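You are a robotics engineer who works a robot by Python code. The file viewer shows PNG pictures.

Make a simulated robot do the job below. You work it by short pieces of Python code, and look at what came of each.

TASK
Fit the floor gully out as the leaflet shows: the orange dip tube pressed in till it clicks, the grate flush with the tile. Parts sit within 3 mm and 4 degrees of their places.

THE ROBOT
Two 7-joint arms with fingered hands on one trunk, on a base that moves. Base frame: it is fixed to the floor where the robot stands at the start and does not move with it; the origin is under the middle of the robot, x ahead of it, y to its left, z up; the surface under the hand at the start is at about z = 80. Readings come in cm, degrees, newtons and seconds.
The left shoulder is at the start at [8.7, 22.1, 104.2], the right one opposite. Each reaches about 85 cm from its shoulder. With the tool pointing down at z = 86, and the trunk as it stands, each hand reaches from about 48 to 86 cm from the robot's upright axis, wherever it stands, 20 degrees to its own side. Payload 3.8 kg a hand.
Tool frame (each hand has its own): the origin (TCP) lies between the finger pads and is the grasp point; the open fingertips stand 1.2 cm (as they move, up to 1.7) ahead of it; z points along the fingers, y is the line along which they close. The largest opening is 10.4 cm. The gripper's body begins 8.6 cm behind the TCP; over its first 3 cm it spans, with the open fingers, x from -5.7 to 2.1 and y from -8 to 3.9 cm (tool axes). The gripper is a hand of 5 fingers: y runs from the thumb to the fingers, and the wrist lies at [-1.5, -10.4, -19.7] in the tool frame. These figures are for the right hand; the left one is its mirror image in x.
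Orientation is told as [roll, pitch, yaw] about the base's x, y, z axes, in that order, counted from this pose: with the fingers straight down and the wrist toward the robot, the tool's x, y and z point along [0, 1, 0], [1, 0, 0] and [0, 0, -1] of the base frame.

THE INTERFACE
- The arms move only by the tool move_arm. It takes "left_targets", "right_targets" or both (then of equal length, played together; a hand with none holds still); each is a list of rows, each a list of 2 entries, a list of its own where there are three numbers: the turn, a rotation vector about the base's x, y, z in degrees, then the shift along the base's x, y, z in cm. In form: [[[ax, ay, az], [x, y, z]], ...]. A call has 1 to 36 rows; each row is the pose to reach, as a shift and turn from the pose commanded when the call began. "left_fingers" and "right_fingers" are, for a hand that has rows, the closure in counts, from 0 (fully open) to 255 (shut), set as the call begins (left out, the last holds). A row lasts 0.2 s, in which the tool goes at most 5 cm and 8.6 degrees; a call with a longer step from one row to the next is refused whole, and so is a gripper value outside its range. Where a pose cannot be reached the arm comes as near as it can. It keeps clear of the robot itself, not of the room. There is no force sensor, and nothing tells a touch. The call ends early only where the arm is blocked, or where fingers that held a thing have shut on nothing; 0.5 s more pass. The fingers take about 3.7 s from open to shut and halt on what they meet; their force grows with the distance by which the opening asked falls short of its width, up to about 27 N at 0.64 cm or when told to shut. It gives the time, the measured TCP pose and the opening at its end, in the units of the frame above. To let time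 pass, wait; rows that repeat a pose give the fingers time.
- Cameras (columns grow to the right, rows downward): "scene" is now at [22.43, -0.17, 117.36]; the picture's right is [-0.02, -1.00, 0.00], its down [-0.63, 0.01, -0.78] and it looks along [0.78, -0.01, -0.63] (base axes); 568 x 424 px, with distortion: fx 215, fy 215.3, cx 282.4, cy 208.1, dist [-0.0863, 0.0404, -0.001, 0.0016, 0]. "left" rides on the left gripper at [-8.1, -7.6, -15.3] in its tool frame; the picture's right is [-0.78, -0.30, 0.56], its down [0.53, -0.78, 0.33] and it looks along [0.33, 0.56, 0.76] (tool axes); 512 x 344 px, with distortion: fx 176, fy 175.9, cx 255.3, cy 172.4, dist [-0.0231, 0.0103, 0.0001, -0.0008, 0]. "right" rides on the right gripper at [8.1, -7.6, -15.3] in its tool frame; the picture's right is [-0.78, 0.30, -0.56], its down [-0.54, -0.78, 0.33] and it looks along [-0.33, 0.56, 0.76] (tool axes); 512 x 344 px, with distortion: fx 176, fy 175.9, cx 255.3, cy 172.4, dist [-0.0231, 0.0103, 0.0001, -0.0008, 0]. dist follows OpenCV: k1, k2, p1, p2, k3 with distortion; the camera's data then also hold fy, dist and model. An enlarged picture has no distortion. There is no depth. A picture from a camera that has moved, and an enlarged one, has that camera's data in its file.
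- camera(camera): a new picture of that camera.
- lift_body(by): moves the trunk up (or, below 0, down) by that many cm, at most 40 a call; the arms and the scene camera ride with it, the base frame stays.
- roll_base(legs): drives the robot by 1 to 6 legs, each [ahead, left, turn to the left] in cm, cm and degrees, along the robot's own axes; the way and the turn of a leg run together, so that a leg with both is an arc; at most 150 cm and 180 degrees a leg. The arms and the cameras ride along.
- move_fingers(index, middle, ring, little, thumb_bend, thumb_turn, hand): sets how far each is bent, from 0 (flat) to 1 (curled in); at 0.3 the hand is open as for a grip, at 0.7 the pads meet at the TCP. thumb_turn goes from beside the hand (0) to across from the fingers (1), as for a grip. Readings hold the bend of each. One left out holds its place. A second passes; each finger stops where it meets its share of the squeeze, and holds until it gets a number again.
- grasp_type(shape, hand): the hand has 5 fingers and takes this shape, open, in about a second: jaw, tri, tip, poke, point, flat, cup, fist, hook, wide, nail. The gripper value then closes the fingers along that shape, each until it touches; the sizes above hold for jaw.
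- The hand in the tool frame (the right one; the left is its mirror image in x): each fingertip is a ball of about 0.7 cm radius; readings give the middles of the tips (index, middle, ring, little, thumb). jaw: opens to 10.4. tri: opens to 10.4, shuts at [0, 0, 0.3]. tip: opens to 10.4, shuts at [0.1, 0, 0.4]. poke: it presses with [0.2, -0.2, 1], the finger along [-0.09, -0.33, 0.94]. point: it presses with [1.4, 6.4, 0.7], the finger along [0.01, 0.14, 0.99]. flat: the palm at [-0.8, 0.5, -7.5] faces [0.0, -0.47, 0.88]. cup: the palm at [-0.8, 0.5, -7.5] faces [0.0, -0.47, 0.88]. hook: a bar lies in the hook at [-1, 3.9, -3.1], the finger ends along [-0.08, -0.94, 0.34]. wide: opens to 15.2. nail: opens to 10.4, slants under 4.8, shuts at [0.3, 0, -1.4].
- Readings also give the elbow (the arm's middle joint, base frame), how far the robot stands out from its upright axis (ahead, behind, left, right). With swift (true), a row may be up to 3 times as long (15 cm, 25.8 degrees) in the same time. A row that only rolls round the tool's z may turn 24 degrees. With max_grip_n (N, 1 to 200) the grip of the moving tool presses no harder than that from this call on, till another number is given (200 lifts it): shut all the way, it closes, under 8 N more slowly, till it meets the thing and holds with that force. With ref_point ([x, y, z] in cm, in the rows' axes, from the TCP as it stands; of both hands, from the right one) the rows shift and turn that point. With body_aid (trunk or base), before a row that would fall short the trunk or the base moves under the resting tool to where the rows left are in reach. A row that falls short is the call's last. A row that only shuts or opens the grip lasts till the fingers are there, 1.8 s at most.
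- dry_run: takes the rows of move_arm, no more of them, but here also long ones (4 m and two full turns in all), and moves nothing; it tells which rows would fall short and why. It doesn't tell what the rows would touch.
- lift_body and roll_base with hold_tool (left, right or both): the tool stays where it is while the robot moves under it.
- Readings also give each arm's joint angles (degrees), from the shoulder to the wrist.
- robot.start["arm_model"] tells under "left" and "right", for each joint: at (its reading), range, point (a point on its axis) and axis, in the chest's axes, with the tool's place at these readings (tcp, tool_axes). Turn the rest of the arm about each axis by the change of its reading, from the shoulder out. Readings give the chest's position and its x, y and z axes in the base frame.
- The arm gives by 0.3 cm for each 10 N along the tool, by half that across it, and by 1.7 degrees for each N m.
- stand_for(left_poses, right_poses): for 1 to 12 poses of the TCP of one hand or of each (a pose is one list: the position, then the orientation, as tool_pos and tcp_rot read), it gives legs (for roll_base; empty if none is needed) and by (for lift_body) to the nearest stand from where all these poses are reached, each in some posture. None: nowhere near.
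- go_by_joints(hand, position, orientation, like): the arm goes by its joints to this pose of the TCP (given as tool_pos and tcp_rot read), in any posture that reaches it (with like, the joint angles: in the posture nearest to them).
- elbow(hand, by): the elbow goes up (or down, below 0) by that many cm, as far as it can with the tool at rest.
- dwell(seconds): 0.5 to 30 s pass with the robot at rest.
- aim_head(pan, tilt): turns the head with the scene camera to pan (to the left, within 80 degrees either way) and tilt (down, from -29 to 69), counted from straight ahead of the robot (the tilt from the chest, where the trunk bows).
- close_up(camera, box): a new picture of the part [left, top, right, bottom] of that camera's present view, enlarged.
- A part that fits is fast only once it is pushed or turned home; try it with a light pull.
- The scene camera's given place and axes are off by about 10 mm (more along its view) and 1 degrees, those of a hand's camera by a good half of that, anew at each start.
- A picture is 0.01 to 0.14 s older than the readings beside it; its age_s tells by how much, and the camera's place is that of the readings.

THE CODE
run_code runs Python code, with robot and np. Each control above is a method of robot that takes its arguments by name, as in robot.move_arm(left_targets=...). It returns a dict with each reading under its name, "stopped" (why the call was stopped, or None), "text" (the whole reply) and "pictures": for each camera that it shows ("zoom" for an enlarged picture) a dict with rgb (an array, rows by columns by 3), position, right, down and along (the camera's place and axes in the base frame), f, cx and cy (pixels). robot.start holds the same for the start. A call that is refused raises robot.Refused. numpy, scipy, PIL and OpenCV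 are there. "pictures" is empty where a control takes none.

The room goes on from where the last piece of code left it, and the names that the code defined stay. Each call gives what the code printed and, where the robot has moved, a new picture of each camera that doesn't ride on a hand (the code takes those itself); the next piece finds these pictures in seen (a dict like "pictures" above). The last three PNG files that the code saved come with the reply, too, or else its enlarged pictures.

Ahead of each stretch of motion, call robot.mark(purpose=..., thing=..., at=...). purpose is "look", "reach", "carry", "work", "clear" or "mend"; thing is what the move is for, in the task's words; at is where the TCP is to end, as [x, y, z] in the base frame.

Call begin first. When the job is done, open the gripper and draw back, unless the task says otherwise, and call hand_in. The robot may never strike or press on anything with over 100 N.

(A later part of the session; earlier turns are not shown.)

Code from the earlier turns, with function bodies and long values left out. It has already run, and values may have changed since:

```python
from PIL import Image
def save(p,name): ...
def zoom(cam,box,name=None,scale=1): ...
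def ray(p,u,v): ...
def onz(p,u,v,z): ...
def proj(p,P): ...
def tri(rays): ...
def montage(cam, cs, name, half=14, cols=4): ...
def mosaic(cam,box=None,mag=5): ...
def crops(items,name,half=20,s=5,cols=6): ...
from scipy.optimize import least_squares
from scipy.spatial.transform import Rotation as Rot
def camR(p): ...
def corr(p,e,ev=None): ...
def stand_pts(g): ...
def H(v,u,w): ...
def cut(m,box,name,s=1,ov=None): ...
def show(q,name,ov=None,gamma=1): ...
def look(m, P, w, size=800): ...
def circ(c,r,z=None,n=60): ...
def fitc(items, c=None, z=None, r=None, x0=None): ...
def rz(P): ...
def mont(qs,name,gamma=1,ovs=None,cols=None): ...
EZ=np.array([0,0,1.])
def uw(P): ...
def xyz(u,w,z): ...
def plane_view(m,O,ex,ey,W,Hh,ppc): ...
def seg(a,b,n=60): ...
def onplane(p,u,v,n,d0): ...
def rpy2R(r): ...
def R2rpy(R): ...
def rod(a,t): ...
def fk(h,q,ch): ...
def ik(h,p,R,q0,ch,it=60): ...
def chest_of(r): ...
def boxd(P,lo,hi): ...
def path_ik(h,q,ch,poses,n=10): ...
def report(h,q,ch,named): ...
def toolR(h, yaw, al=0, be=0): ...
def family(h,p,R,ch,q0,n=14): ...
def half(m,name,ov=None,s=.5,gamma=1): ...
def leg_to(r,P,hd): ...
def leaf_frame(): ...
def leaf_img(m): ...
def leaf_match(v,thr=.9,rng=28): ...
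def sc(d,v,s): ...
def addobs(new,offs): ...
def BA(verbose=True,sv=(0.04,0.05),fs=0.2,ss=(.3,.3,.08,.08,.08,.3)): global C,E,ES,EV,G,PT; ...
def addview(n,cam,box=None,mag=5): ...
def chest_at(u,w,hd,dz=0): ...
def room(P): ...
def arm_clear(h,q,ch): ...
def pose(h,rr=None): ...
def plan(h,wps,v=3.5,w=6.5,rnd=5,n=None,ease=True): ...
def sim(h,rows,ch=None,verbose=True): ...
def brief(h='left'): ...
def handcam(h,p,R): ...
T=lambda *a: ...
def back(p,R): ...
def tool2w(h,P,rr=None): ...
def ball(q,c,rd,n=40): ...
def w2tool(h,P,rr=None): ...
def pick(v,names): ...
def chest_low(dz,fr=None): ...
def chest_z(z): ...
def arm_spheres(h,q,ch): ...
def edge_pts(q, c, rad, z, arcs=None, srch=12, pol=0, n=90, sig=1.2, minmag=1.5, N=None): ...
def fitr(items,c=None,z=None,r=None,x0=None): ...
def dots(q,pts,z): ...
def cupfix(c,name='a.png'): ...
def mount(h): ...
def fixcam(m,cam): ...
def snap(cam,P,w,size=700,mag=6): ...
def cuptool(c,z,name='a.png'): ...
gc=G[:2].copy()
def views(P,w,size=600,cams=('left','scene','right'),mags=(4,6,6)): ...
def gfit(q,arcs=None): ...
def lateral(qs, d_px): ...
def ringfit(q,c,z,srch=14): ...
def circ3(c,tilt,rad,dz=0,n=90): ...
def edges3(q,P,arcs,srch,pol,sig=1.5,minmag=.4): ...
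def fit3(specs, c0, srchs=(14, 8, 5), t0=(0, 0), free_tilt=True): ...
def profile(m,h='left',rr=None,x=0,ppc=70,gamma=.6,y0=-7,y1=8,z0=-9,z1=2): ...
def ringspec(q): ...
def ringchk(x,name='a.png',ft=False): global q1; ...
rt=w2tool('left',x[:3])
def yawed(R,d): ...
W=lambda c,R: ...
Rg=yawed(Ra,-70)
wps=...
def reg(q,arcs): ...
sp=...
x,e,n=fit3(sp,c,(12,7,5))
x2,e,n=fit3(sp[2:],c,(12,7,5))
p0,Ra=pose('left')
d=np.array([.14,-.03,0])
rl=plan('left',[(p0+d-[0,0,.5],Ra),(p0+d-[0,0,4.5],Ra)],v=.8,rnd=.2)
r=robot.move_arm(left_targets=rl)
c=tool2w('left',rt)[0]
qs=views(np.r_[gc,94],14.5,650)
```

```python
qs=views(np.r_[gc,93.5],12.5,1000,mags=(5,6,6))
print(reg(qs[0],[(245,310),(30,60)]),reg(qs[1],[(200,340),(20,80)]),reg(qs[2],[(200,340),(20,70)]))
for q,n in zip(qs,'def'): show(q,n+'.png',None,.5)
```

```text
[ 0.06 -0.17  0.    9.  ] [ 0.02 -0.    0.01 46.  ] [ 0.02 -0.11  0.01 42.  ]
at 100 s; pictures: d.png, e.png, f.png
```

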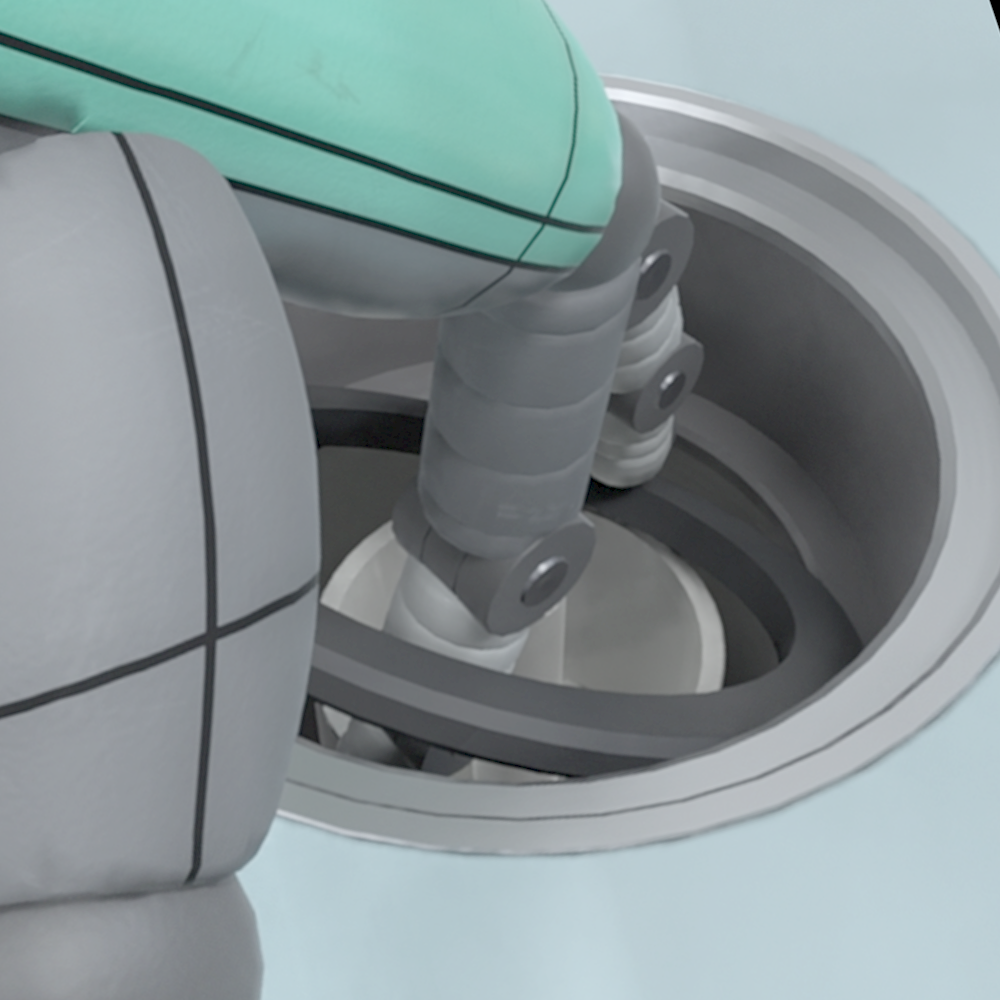

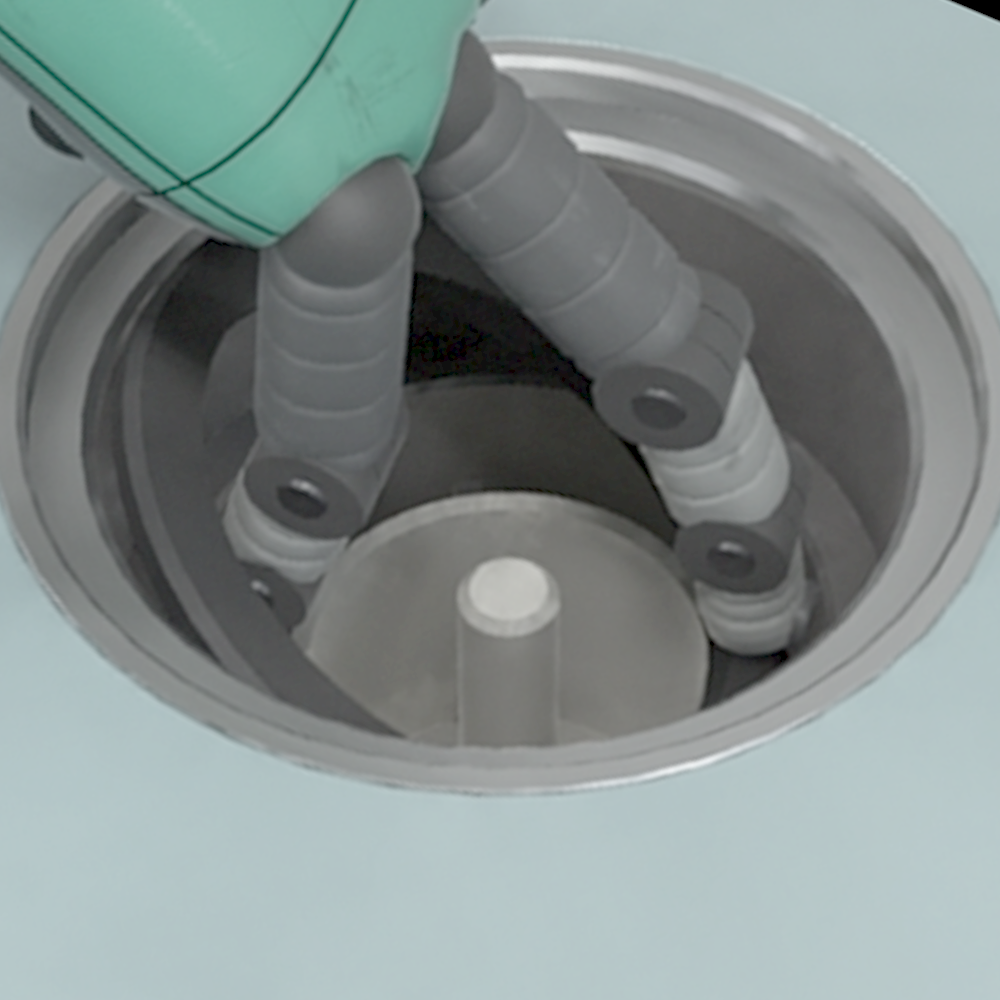

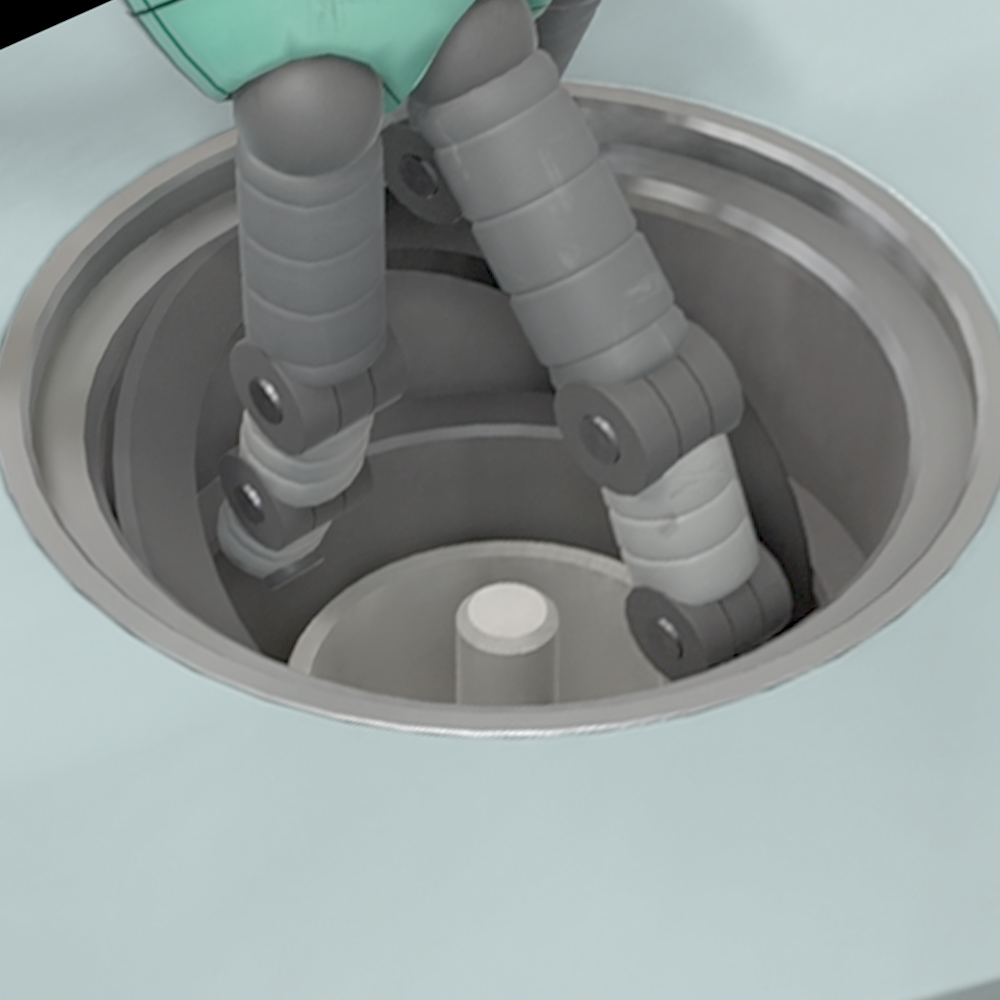

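```python
def fit3m(data,x0):
    dd=[(np.array(q['position']),np.array([ray(q,*p)[1] for p in pts]),rad,dz) for q,pts,rad,dz in data]
    def res(x):
        o=[]
        for q,pts,rad,dz in data:
            uv=proj(q,circ3(x[:3],x[3:],rad,dz,2000));o+=[np.linalg.norm(uv-p,axis=1).min() for p in pts]
        return o
    s=least_squares(res,x0,diff_step=None,x_scale=[.1,.1,.1,1,1],loss='soft_l1',f_scale=3);return s.x,np.round(s.fun,1)
data=[(qs[0],[(320,603),(400,635),(500,672),(600,689),(700,694),(760,680),(790,650),(793,620),(770,578),(720,533),(660,497),(320,407),(420,417)],3.9,0),
(qs[1],[(204,440),(215,510),(260,595),(310,660),(390,730),(215,350)],3.9,0),(qs[2],[(195,470),(205,560),(250,650),(215,370),(400,247),(480,257)],3.9,0)]
x,e=fit3m(data,[gc[0],gc[1],92.3,20,18]);print(x,e,np.hypot(*x[3:]))
for nm,rad,dz in [('top mid',4.35,0),('outer',4.87,-.3),('inner bot',3.9,-.6)]:
    P=circ3(x,x[3:],rad,dz,360)
    for i in (P[:,2].argmax(),P[:,2].argmin()):
        d=P[i,:2]-gc;print(nm,P[i],'r %.2f az %.0f'%(np.hypot(*d),np.degrees(np.arctan2(d[1],d[0]))))
tips=tool2w('left',r['left_fingertips'])[:2]
for t in tips: d=t[:2]-gc;print('tip',t,'r %.2f az %.0f'%(np.hypot(*d),np.degrees(np.arctan2(d[1],d[0]))))
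mont([half(q,None,None,.65) for q in qs],'a.png',.5,[circ3(x,x[3:],3.9),circ3(x,x[3:],4.87,-.15)])
```

```text
[64.36 -0.36 93.11 20.29 24.55] [1.7 3.4 0.3 2.4 0.3 0.2 2.3 0.8 0.5 1.2 0.6 0.1 0.7 0.3 2.7 1.  0.3 1.5
 3.3 1.9 4.4 4.9 2.8 0.7 0.8] 31.846608020829134
top mid [61.53  2.02 95.4 ] r 4.01 az 140
top mid [67.19 -2.74 90.81] r 3.38 az -40
outer [61.07  2.41 95.42] r 4.61 az 140
outer [67.41 -2.92 90.28] r 3.66 az -40
inner bot [61.58  1.98 94.66] r 3.95 az 140
inner bot [66.65 -2.29 90.54] r 2.68 az -40
tip [61.68  1.32 91.47] r 3.48 az 147
tip [67.26 -2.73 91.51] r 3.43 az -39
at 100 s; pictures: a.png
```

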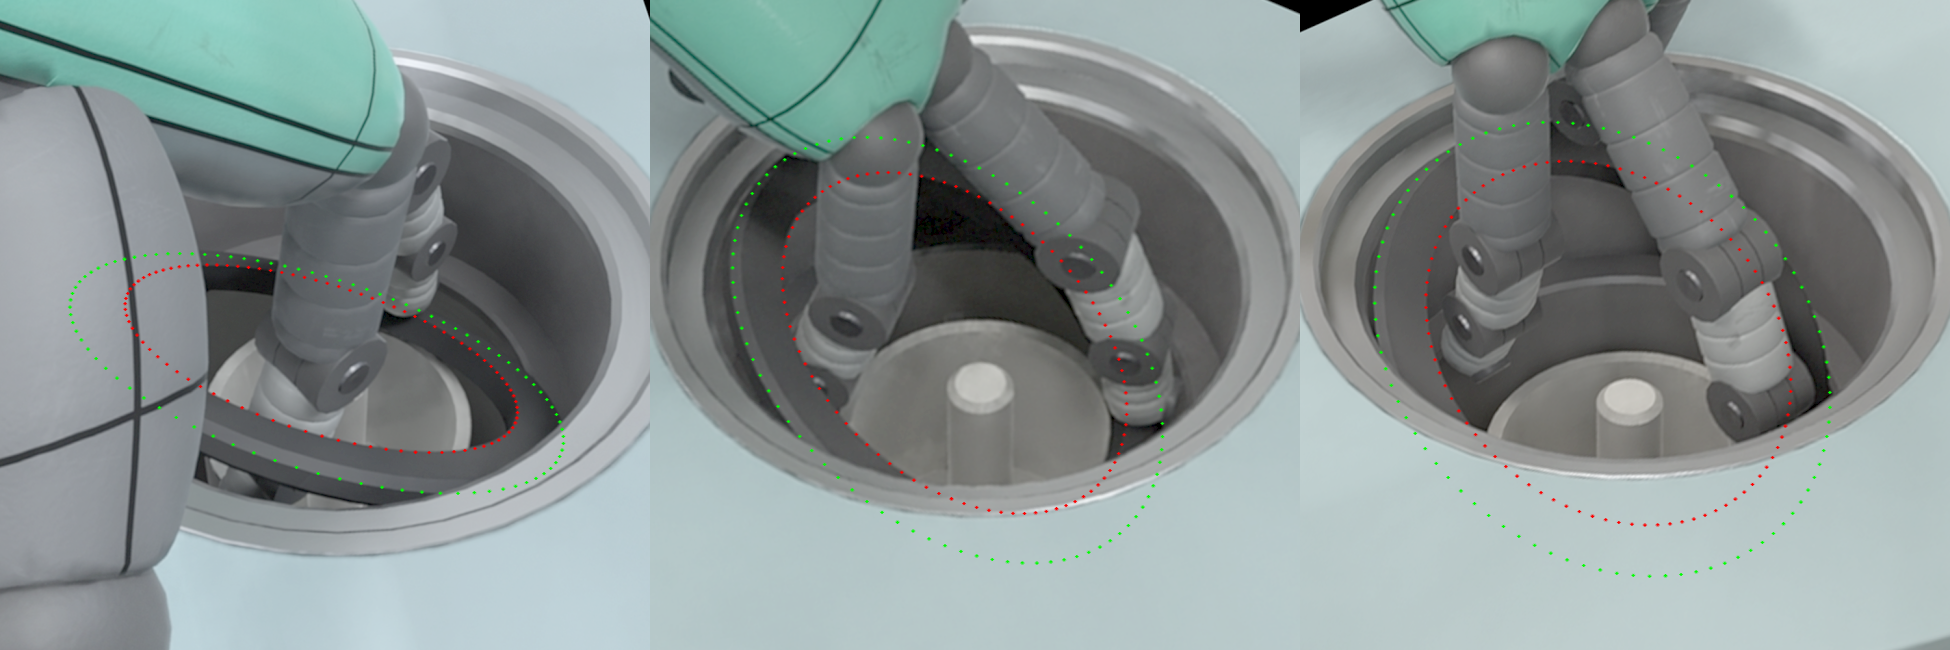

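```python
p0,Ra=pose('left');dv=np.array([np.cos(np.radians(-40)),np.sin(np.radians(-40)),0])
robot.mark(purpose='mend',thing='black sealing ring',at=(p0+.45*dv+[0,0,1.4]).tolist())
r=robot.move_fingers(hand='left',index=.48);brief()
r=robot.move_arm(left_targets=plan('left',[(p0+.45*dv+[0,0,.7],Ra),(p0+.45*dv+[0,0,1.4],Ra)],v=.35,rnd=.2));brief()
qs=views(np.r_[gc,93.5],13.5,650)
mont(qs,'a.png',.5,[circ(gc,6.23,G[2]),circ(gc,3.9,91.78,30)])
```

```text
t 100.9 stopped None pos [60.77, 3.54, 92.66] rot [3.0, 11.5, -50.7] open 11.42 
 q [91.6, 97.9, -100.3, 133.3, 91.5, -56.2, -31.2] elbow [ 30.85  11.69 120.42] {'shelf': 9.7, 'wall': 24.6, 'table': 17.5, 'stand': 1.9, 'leaf': 14.9} 
 bend [0.5, 0.11, 1.0, 1.0, 0.04, 0.43] tips [[-0.66, 2.82, 0.62], [0.96, 8.98, -0.74], [2.49, -1.0, -6.16], [3.65, -0.96, -6.63], [-7.72, -7.02, -3.55]] chest [34.01, -31.46, 121.11]
t 102.9 stopped None pos [61.15, 3.28, 94.13] rot [3.0, 11.6, -50.6] open 11.81 
 q [92.5, 97.3, -98.5, 133.5, 92.9, -58.4, -30.2] elbow [ 31.24  11.81 120.16] {'shelf': 9.5, 'wall': 24.3, 'table': 18.8, 'stand': 3.2, 'leaf': 14.6} 
 bend [0.47, 0.11, 1.0, 1.0, 0.04, 0.43] tips [[-0.55, 3.35, 0.74], [0.94, 8.98, -0.71], [2.49, -1.0, -6.16], [3.65, -0.96, -6.63], [-7.72, -7.02, -3.55]] chest [34.0, -31.46, 121.11]
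at 103 s; pictures: scene, a.png
```

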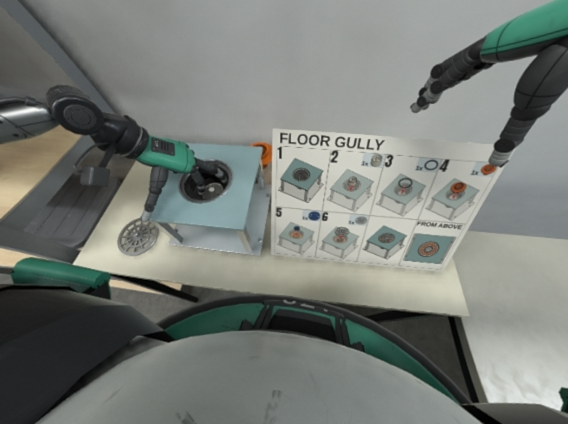

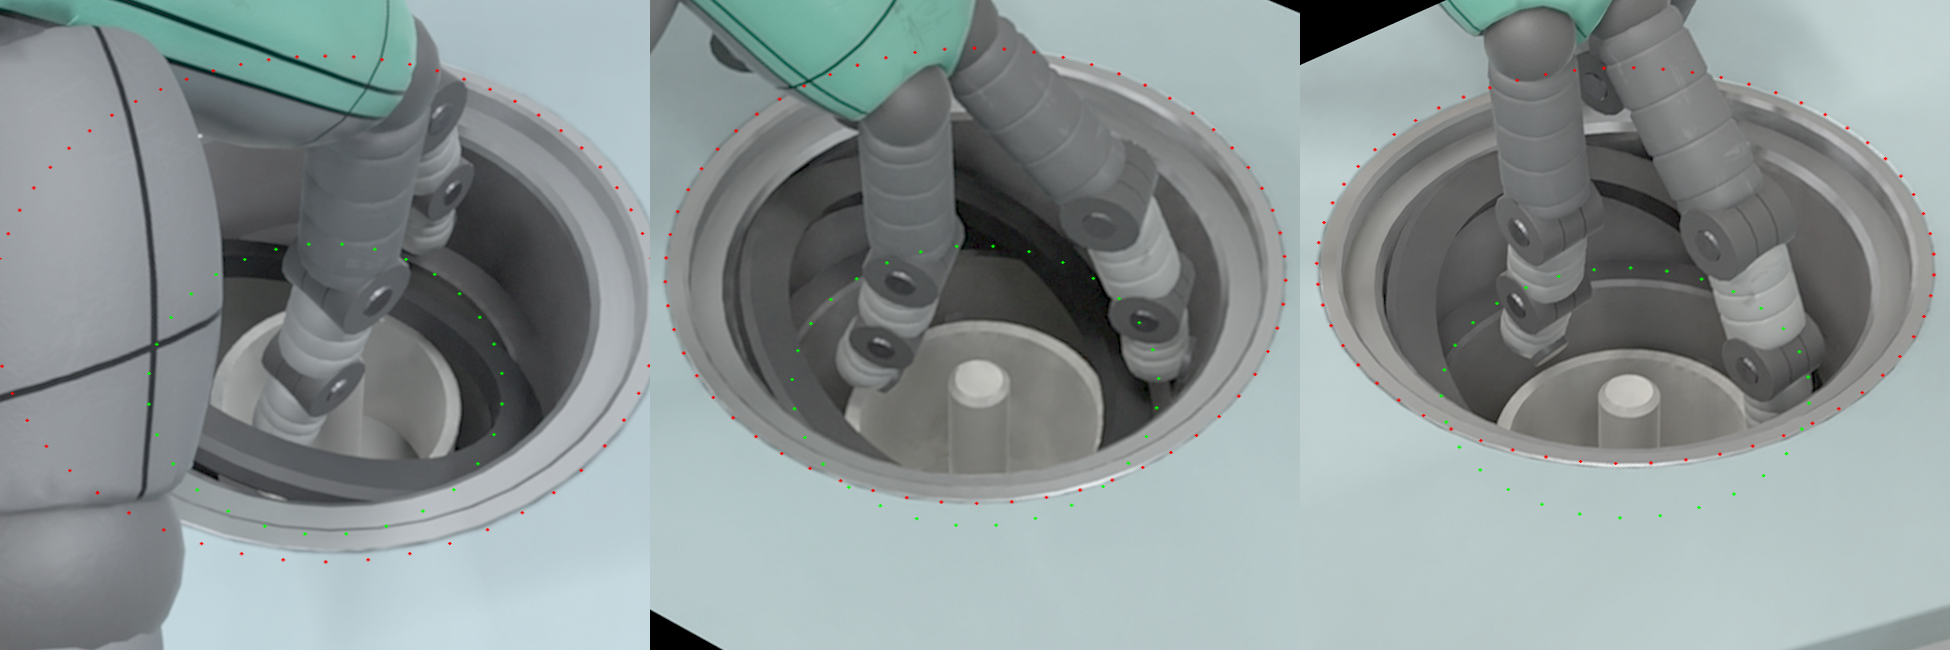

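```python
qs=views(np.r_[gc,93.5],12.5,1000,mags=(5,6,6))
print(reg(qs[0],[(245,310),(30,60)]),reg(qs[1],[(200,340),(20,80)]),reg(qs[2],[(200,340),(20,70)]))
mont([half(q,None,None,.65) for q in qs],'a.png',.5,[circ3(x,x[3:],3.9),circ3(x,x[3:],4.87,-.15)])
xr=x.copy();nv=Rot.from_rotvec([*xr[3:],0],degrees=True).apply([0,0,1]);cm=xr[:3]-.3*nv
ax=np.r_[xr[3:],0]/np.hypot(*xr[3:]);lo=np.cross(ax,nv);print(nv,ax,lo)
ti=np.array([-.58,3.35,.72]);tm=np.array([1.0,8.95,-.66])
FS=np.vstack([seg([-1.2,2.9,-7.6],[-.9,3.9,-3.3],5),seg([-.9,3.9,-3.3],[-.7,3.95,-.95],4),seg([-.7,3.95,-.95],ti,4),seg([1,3,-7.9],[1.1,6.9,-4.75],5),seg([1.1,6.9,-4.75],[1.05,8.3,-2.4],4),seg([1.05,8.3,-2.4],tm,4),[[3,2.1,-3.6],[2.7,-.3,-3.9],[4.6,1.5,-4.6],[4,-.5,-4.9],[-7.7,-7,-3.55]]])
FR=np.r_[[.95]*5,[1,.8,.8,.85],[.85,.75,.72,.7],[.95]*5,[1,.8,.8,.85],[.85,.75,.72,.7],[1,1,1,1,.8]]
def gully_d(P):
    Q=np.c_[np.linalg.norm(P[:,:2]-gc,axis=1),P[:,2]]
    return np.min([boxd(Q,a,b) for a,b in [([5.83,90],[30,95.58]),([5,85],[9,94.98]),([4.2,85],[9,91.15]),([-1,85],[.68,91.6]),([2.6,85],[2.9,90.35])]],0)
def ring_d(P,c,nv):
    h=(P-c)@nv;return boxd(np.c_[np.linalg.norm(P-c-np.outer(h,nv),axis=1),h],[3.9,-.3],[4.87,.3])
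def handR(e,roll):
    R_=T(0,11.4,0);d=R_@(tm-ti);d/=np.linalg.norm(d)
    def fr(v): s=np.cross(EZ,v);s/=np.linalg.norm(s);return np.c_[v,s,np.cross(v,s)]
    return Rot.from_rotvec(e*roll,degrees=True).as_matrix()@fr(e)@fr(d).T@R_
mid=(ti+tm)/2
for phi in [50,60,70]:
  for roll in [10,18]:
    e_=np.cos(np.radians(phi))*lo+np.sin(np.radians(phi))*ax;Rk=handR(e_,roll);pk=cm-.05*nv-Rk@mid;P=FS@Rk.T+pk
    Rf=Rot.from_rotvec(-ax*24,degrees=True).as_matrix()@Rk;pf=np.r_[gc,91.55]-Rf@mid;Pf=FS@Rf.T+pf
    print(phi,roll,R2rpy(Rk),'gully %.2f ring %.2f'%((gully_d(P)-FR).min(),(ring_d(P,cm,nv)-FR).min()),'final',R2rpy(Rf),'%.2f'%(gully_d(Pf)-FR).min(),(gully_d(Pf)-FR).argmin())
    report('left',r['left_joint angles'],chest_of(r),[('pre',pk+2*nv,Rk),('grip',pk,Rk),('lvl',pf+[0,0,2],Rf)])
```

```text
[ 0.13 -0.18  0.    9.  ] [ 0.01 -0.01  0.01 45.  ] [ 0.01 -0.1   0.01 41.  ]
[ 0.41 -0.34  0.85] [0.64 0.77 0.  ] [ 0.65 -0.54 -0.53]
50 10 [ 4.07 35.38 -0.29] gully 0.75 ring 0.21 final [-11.46  15.79  -7.12] -0.33 26
  l pre err 0.0 [ 97.  76. -94. 133.  86. -90.  42.] elbow [ 42.   9. 121.] {'shelf': 6.8, 'stand': 5.7}
  l grip err 0.0 [ 95.  78. -95. 134.  83. -88.  41.] elbow [ 41.  10. 121.] {'shelf': 6.5, 'stand': 4.0}
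  l lvl err 0.0 [ 93. 102. -98. 142.  83. -60.  26.] elbow [ 29.  12. 121.] {'stand': 3.7}
50 18 [13.13 37.19  2.37] gully 0.75 ring 0.21 final [-3.49 18.13 -5.5 ] 0.24 25
  l pre err 0.0 [ 97.  70. -94. 132.  83. -96.  45.] elbow [ 45.   8. 121.] {'stand': 5.7}
  l grip err 0.0 [ 96.  72. -96. 134.  80. -94.  44.] elbow [ 44.   8. 121.] {'shelf': 7.6, 'stand': 4.0}
  l lvl err 0.0 [ 93.  97. -96. 144.  76. -67.  34.] elbow [ 31.  12. 120.] {'stand': 4.2}
60 10 [ 5.46 31.    9.83] gully 0.97 ring 0.21 final [-13.11  14.1    2.58] -0.57 26
  l pre err 0.0 [ 97.  77. -94. 137.  82. -89.  55.] elbow [ 41.   9. 121.] {'shelf': 6.6, 'stand': 5.7}
  l grip err 0.0 [ 95.  80. -95. 138.  79. -87.  54.] elbow [ 40.  10. 121.] {'shelf': 6.4, 'stand': 4.0}
  l lvl err 0.5 [ 86. 103. -94. 144.  79. -56.  39.] elbow [ 28.  12. 121.] {'stand': 3.3}
60 18 [14.3  32.76 12.4 ] gully 0.97 ring 0.21 final [-5.21 16.48  4.12] 0.19 26
  l pre err 0.0 [ 97.  70. -94. 135.  80. -96.  57.] elbow [ 44.   8. 121.] {'stand': 5.7}
  l grip err 0.0 [ 95.  72. -96. 137.  77. -94.  57.] elbow [ 43.   8. 121.] {'shelf': 7.5, 'stand': 4.0}
  l lvl err 1.0 [ 81.  96. -86. 144.  74. -66.  46.] elbow [ 32.  12. 121.] {'stand': 3.8}
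70 10 [ 6.82 26.25 19.43] gully 1.07 ring 0.21 final [-14.1   12.48  12.37] -0.76 26
  l pre err 0.0 [ 96.  77. -94. 141.  76. -90.  68.] elbow [ 41.   9. 121.] {'shelf': 6.7, 'stand': 5.6}
  l grip err 0.0 [ 94.  80. -96. 142.  73. -88.  67.] elbow [ 40.  10. 120.] {'shelf': 6.4, 'stand': 4.0}
  l lvl err 2.0 [ 36. 106. -48. 144.  78. -45.  55.] elbow [ 31.  11. 127.] {'stand': 2.8}
70 18 [15.45 27.96 21.92] gully 1.07 ring 0.21 final [-6.26 14.89 13.85] -0.00 26
  l pre err 0.0 [ 96.  69. -94. 138.  76. -98.  70.] elbow [ 45.   7. 121.] {'stand': 5.7}
  l grip err 0.0 [ 94.  71. -96. 139.  73. -96.  70.] elbow [ 44.   8. 120.] {'shelf': 7.8, 'stand': 4.0}
  l lvl err 2.1 [ 49.  94. -55. 144.  72. -66.  59.] elbow [ 33.  11. 122.] {'stand': 3.4}
at 103 s; pictures: a.png
```

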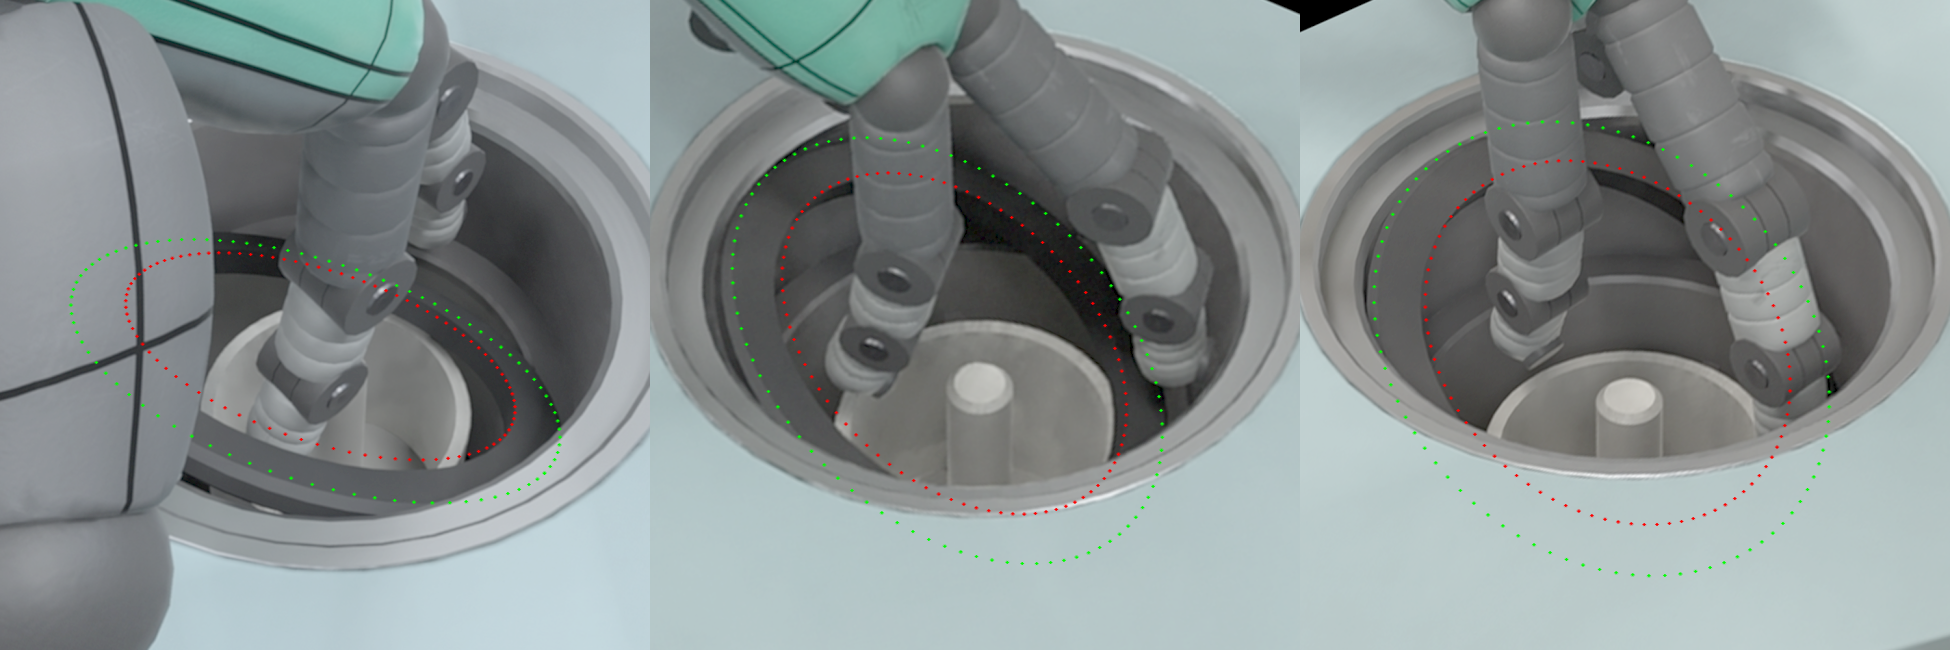

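```python
p0,Ra=pose('left');tips=np.array(r['left_fingertips'])
Rk=handR(lo,3);pk=cm-.05*nv-.05*lo-Rk@mid;print(R2rpy(Rk))
def plan_ref(wps,ref,v=1,w=5,rnd=.5):
    # path of a point fixed in the tool (ref); returns TCP rows
    global r
    p0,Ra=pose('left');keep=r;r=dict(r);r['left_tool_pos']=p0+Ra@ref
    try: rows=plan('left',wps,v=v,w=w,rnd=rnd)
    finally: r=keep
    return [[a,(np.array(t)+Ra@ref-Rot.from_rotvec(a,degrees=True).apply(Ra@ref)).round(3).tolist()] for a,t in rows]
ck=pk+Rk@mid
rl=plan_ref([(ck+1.1*nv,Rk),(ck,Rk)],mid,v=.55,w=5.5,rnd=.3);sim('left',rl)
for a,t in rl:
    P=FS@(Rot.from_rotvec(a,degrees=True).as_matrix()@Ra).T+p0+t;print('%.2f %.2f'%((gully_d(P)-FR).min(),(ring_d(P,cm,nv)-FR).min()),end=' | ')
print(robot.dry_run(left_targets=rl)['text'])
```

```text
[ -8.59  44.92 -59.95]
left 11 rows; err 0.0 [ 96.  68. -97. 119.  92. -95. -14.] {'shelf': 6.4, 'wall': 18.7, 'table': 18.9, 'stand': 3.4, 'leaf': 10.1}
0.52 1.39 | 0.57 1.28 | 0.54 1.11 | 0.54 0.95 | 0.56 0.76 | 0.57 0.55 | 0.55 0.43 | 0.51 0.37 | 0.55 0.17 | 0.47 0.16 | 0.39 0.16 | every row is in reach
left fingertips at the last pose, as now bent (base frame): [[62.2, 1.4, 94.4], [66.1, -1.9, 91.3], [66.4, 2.3, 102.0], [67.6, 2.6, 102.2], [54.8, 1.4, 105.4]]
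at 103 s; pictures: scene
```

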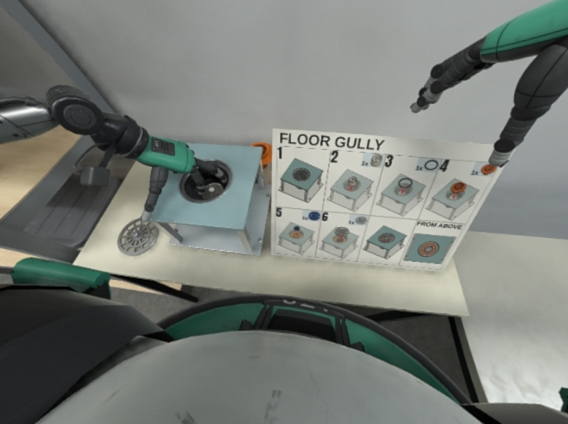

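```python
robot.mark(purpose='mend',thing='black sealing ring',at=pk.tolist())
rl=plan_ref([(ck+1.1*nv,Rk)],mid,v=.55,w=5.5)
r=robot.move_arm(left_targets=rl);brief()
qs=views(np.r_[gc,93.5],12.5,800,mags=(5,6,6))
print(reg(qs[1],[(200,340),(20,80)]),reg(qs[2],[(200,340),(20,70)]))
tips=tool2w('left',r['left_fingertips'])[:2];print(tips,tool2w('left',mid)[0]-(ck+1.1*nv))
Image.fromarray(np.hstack([show(q,None,[circ3(xr,xr[3:],3.9),np.vstack([ball(q,c,.7) for c in tips]),circ(gc,6.23,G[2])],.5) for q in qs])).save('a.png')
```

```text
t 105.2 stopped None pos [62.3, 3.02, 98.06] rot [-8.6, 44.5, -59.9] open 12.39 
 q [99.2, 67.0, -97.7, 119.0, 94.0, -95.1, -13.8] elbow [ 46.     6.94 121.54] {'shelf': 9.0, 'wall': 18.5, 'table': 20.1, 'stand': 4.5, 'leaf': 10.0} 
 bend [0.41, 0.11, 1.0, 1.0, 0.03, 0.43] tips [[-0.6, 4.07, 0.64], [0.94, 8.98, -0.71], [2.49, -1.0, -6.16], [3.65, -0.96, -6.63], [-7.72, -7.02, -3.55]] chest [34.18, -31.48, 121.04]
[-0.01  0.01  0.01 39.  ] [ 0.01 -0.09  0.   33.  ]
[[62.97  0.49 94.82]
 [66.61 -2.34 92.17]] [ 0.02 -0.05 -0.06]
at 105 s; pictures: scene
```

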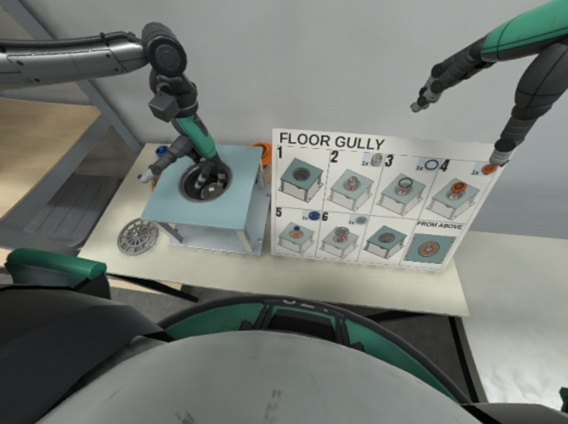

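View /workdir/runs/start0/a.png

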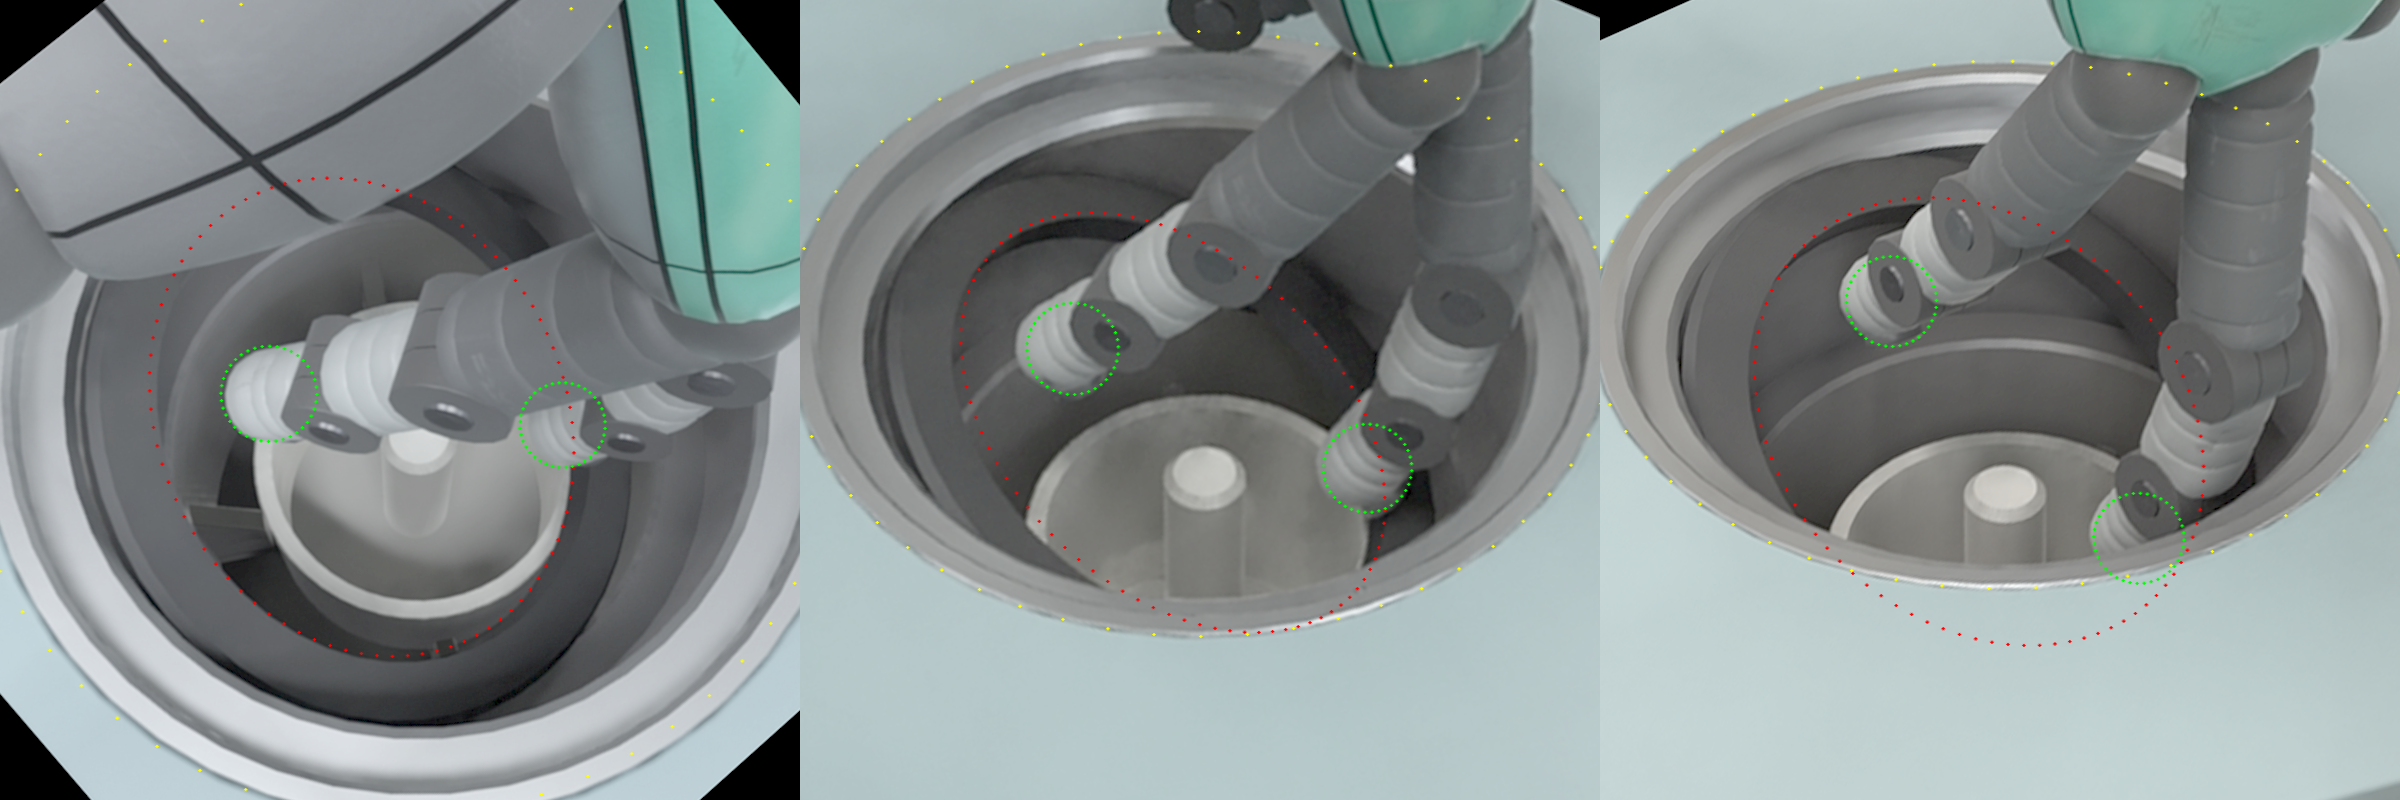

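```python
rl=plan_ref([(ck+.08*lo-.05*nv,Rk)],mid,v=.6)
r=robot.move_arm(left_targets=rl);brief()
r=robot.move_fingers(hand='left',index=.72);brief()
tt=np.array(r['left_fingertips']);print(np.linalg.norm(tt[0]-tt[1]))
if np.linalg.norm(tt[0]-tt[1])<6.35: r=robot.dwell(seconds=1.2);brief()
def chk3(name='a.png',xx=None):
    global qs
    qs=views(np.r_[gc,93.5],12.8,680,mags=(5,6,6))
    print(reg(qs[1],[(200,340),(20,80)]),reg(qs[2],[(200,340),(20,70)]))
    tips=tool2w('left',r['left_fingertips'])[:2];print(tips,np.linalg.norm(tips[0]-tips[1]));xx=xr if xx is None else xx
    Image.fromarray(np.hstack([show(q,None,[circ3(xx,xx[3:],3.9,0,40),tips,circ(gc,6.23,G[2],30)],.5) for q in qs])).save(name)
chk3()
```

```text
t 106.6 stopped None pos [61.92, 3.36, 97.21] rot [-8.5, 44.9, -59.8] open 12.64 
 q [98.2, 67.6, -98.3, 119.5, 92.6, -94.4, -13.9] elbow [ 45.7    7.18 121.36] {'shelf': 8.8, 'wall': 18.8, 'table': 19.1, 'stand': 3.5, 'leaf': 10.3} 
 bend [0.38, 0.11, 1.0, 1.0, 0.03, 0.43] tips [[-0.67, 4.45, 0.76], [0.94, 8.98, -0.71], [2.49, -1.0, -6.16], [3.65, -0.96, -6.63], [-7.72, -7.02, -3.55]] chest [34.17, -31.49, 121.04]
t 107.9 stopped None pos [61.91, 3.37, 97.21] rot [-8.5, 44.9, -59.8] open 11.64 
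 q [98.2, 67.7, -98.2, 119.5, 92.6, -94.4, -13.9] elbow [ 45.7    7.18 121.36] {'shelf': 8.8, 'wall': 18.8, 'table': 19.2, 'stand': 3.6, 'leaf': 10.4} 
 bend [0.47, 0.11, 1.0, 1.0, 0.03, 0.43] tips [[-0.86, 3.26, 0.67], [0.94, 8.98, -0.71], [2.49, -1.0, -6.16], [3.65, -0.96, -6.63], [-7.72, -7.02, -3.55]] chest [34.17, -31.48, 121.04]
6.1532755504690355
t 109.2 stopped None pos [61.93, 3.33, 97.2] rot [-8.5, 44.9, -59.8] open 11.53 
 q [98.2, 67.6, -98.2, 119.5, 92.6, -94.4, -13.9] elbow [ 45.7    7.18 121.36] {'shelf': 8.8, 'wall': 18.8, 'table': 19.2, 'stand': 3.6, 'leaf': 10.3} 
 bend [0.48, 0.11, 1.0, 1.0, 0.03, 0.43] tips [[-0.83, 3.12, 0.8], [0.94, 8.98, -0.71], [2.49, -1.0, -6.16], [3.65, -0.96, -6.63], [-7.72, -7.02, -3.55]] chest [34.18, -31.5, 121.04]
[ 0.    0.    0.01 40.  ] [ 0.02 -0.11  0.01 34.  ]
[[61.99  1.36 94.52]
 [66.22 -1.99 91.26]] 6.304966296499933
at 109 s; pictures: scene
```

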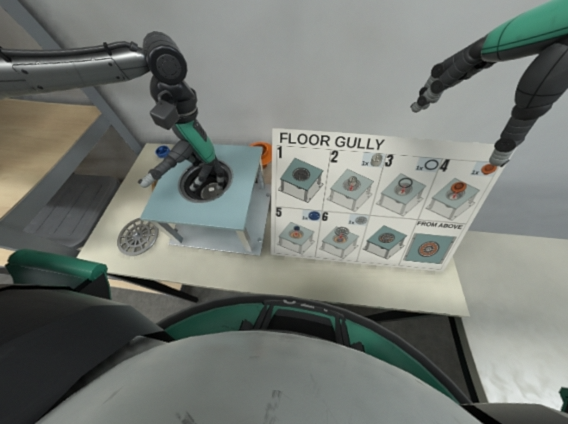

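View /workdir/runs/start0/a.png

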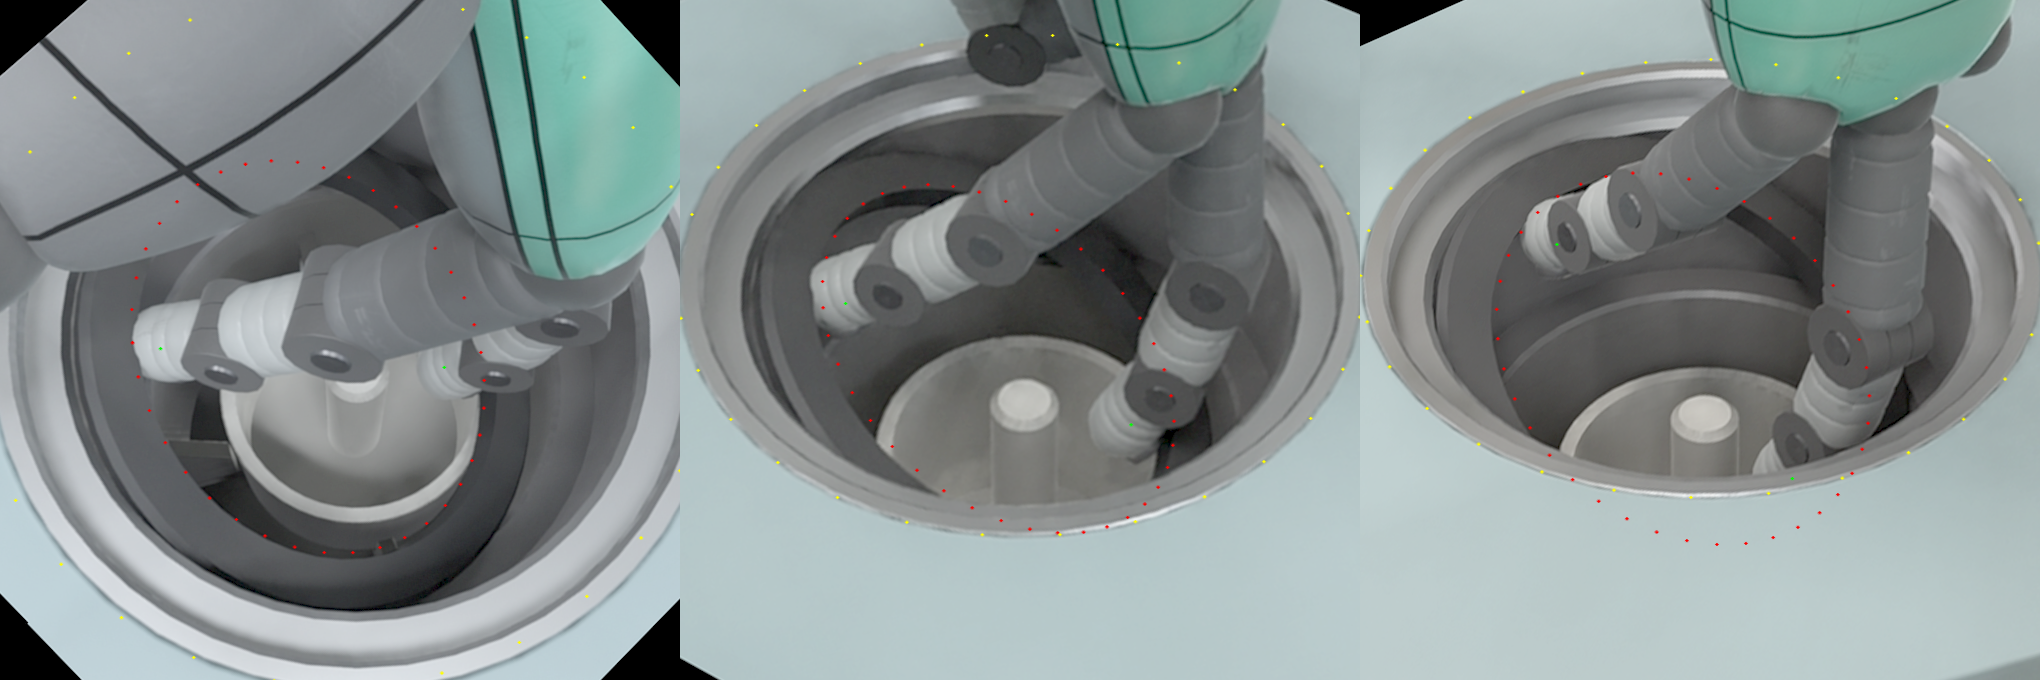

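```python
r=robot.move_arm(left_targets=[[[0,0,0],(.25*lo).tolist()]])
r=robot.move_fingers(hand='left',index=.72);brief()
def chk3(name='a.png',xx=None):
    global qs
    qs=views(np.r_[gc,93.5],12.8,650,mags=(5,6,6))
    print(reg(qs[1],[(200,340),(20,80)]),reg(qs[2],[(200,340),(20,70)]))
    tips=tool2w('left',r['left_fingertips'])[:2];print(tips,np.linalg.norm(tips[0]-tips[1]));xx=xr if xx is None else xx
    Image.fromarray(np.hstack([show(q,None,[circ3(xx,xx[3:],3.9,0,40),tips,circ(gc,6.23,G[2],30)],.5) for q in qs])).save(name)
chk3()
```

```text
t 110.5 stopped None pos [62.05, 3.16, 97.03] rot [-8.5, 44.9, -59.8] open 11.48 
 q [98.0, 67.3, -98.3, 119.3, 92.5, -94.3, -13.7] elbow [ 45.66   7.07 121.21] {'shelf': 8.9, 'wall': 18.7, 'table': 19.0, 'stand': 3.4, 'leaf': 10.2} 
 bend [0.49, 0.12, 1.0, 1.0, 0.03, 0.43] tips [[-0.65, 3.0, 0.77], [0.96, 8.86, -0.66], [2.49, -1.0, -6.16], [3.65, -0.96, -6.63], [-7.7, -7.05, -3.49]] chest [34.16, -31.48, 121.04]
[ 0.01 -0.01  0.01 40.  ] [ 0.02 -0.11  0.01 34.  ]
[[62.23  1.35 94.44]
 [66.29 -2.05 91.14]] 6.243124217889625
at 111 s; pictures: scene, a.png
```

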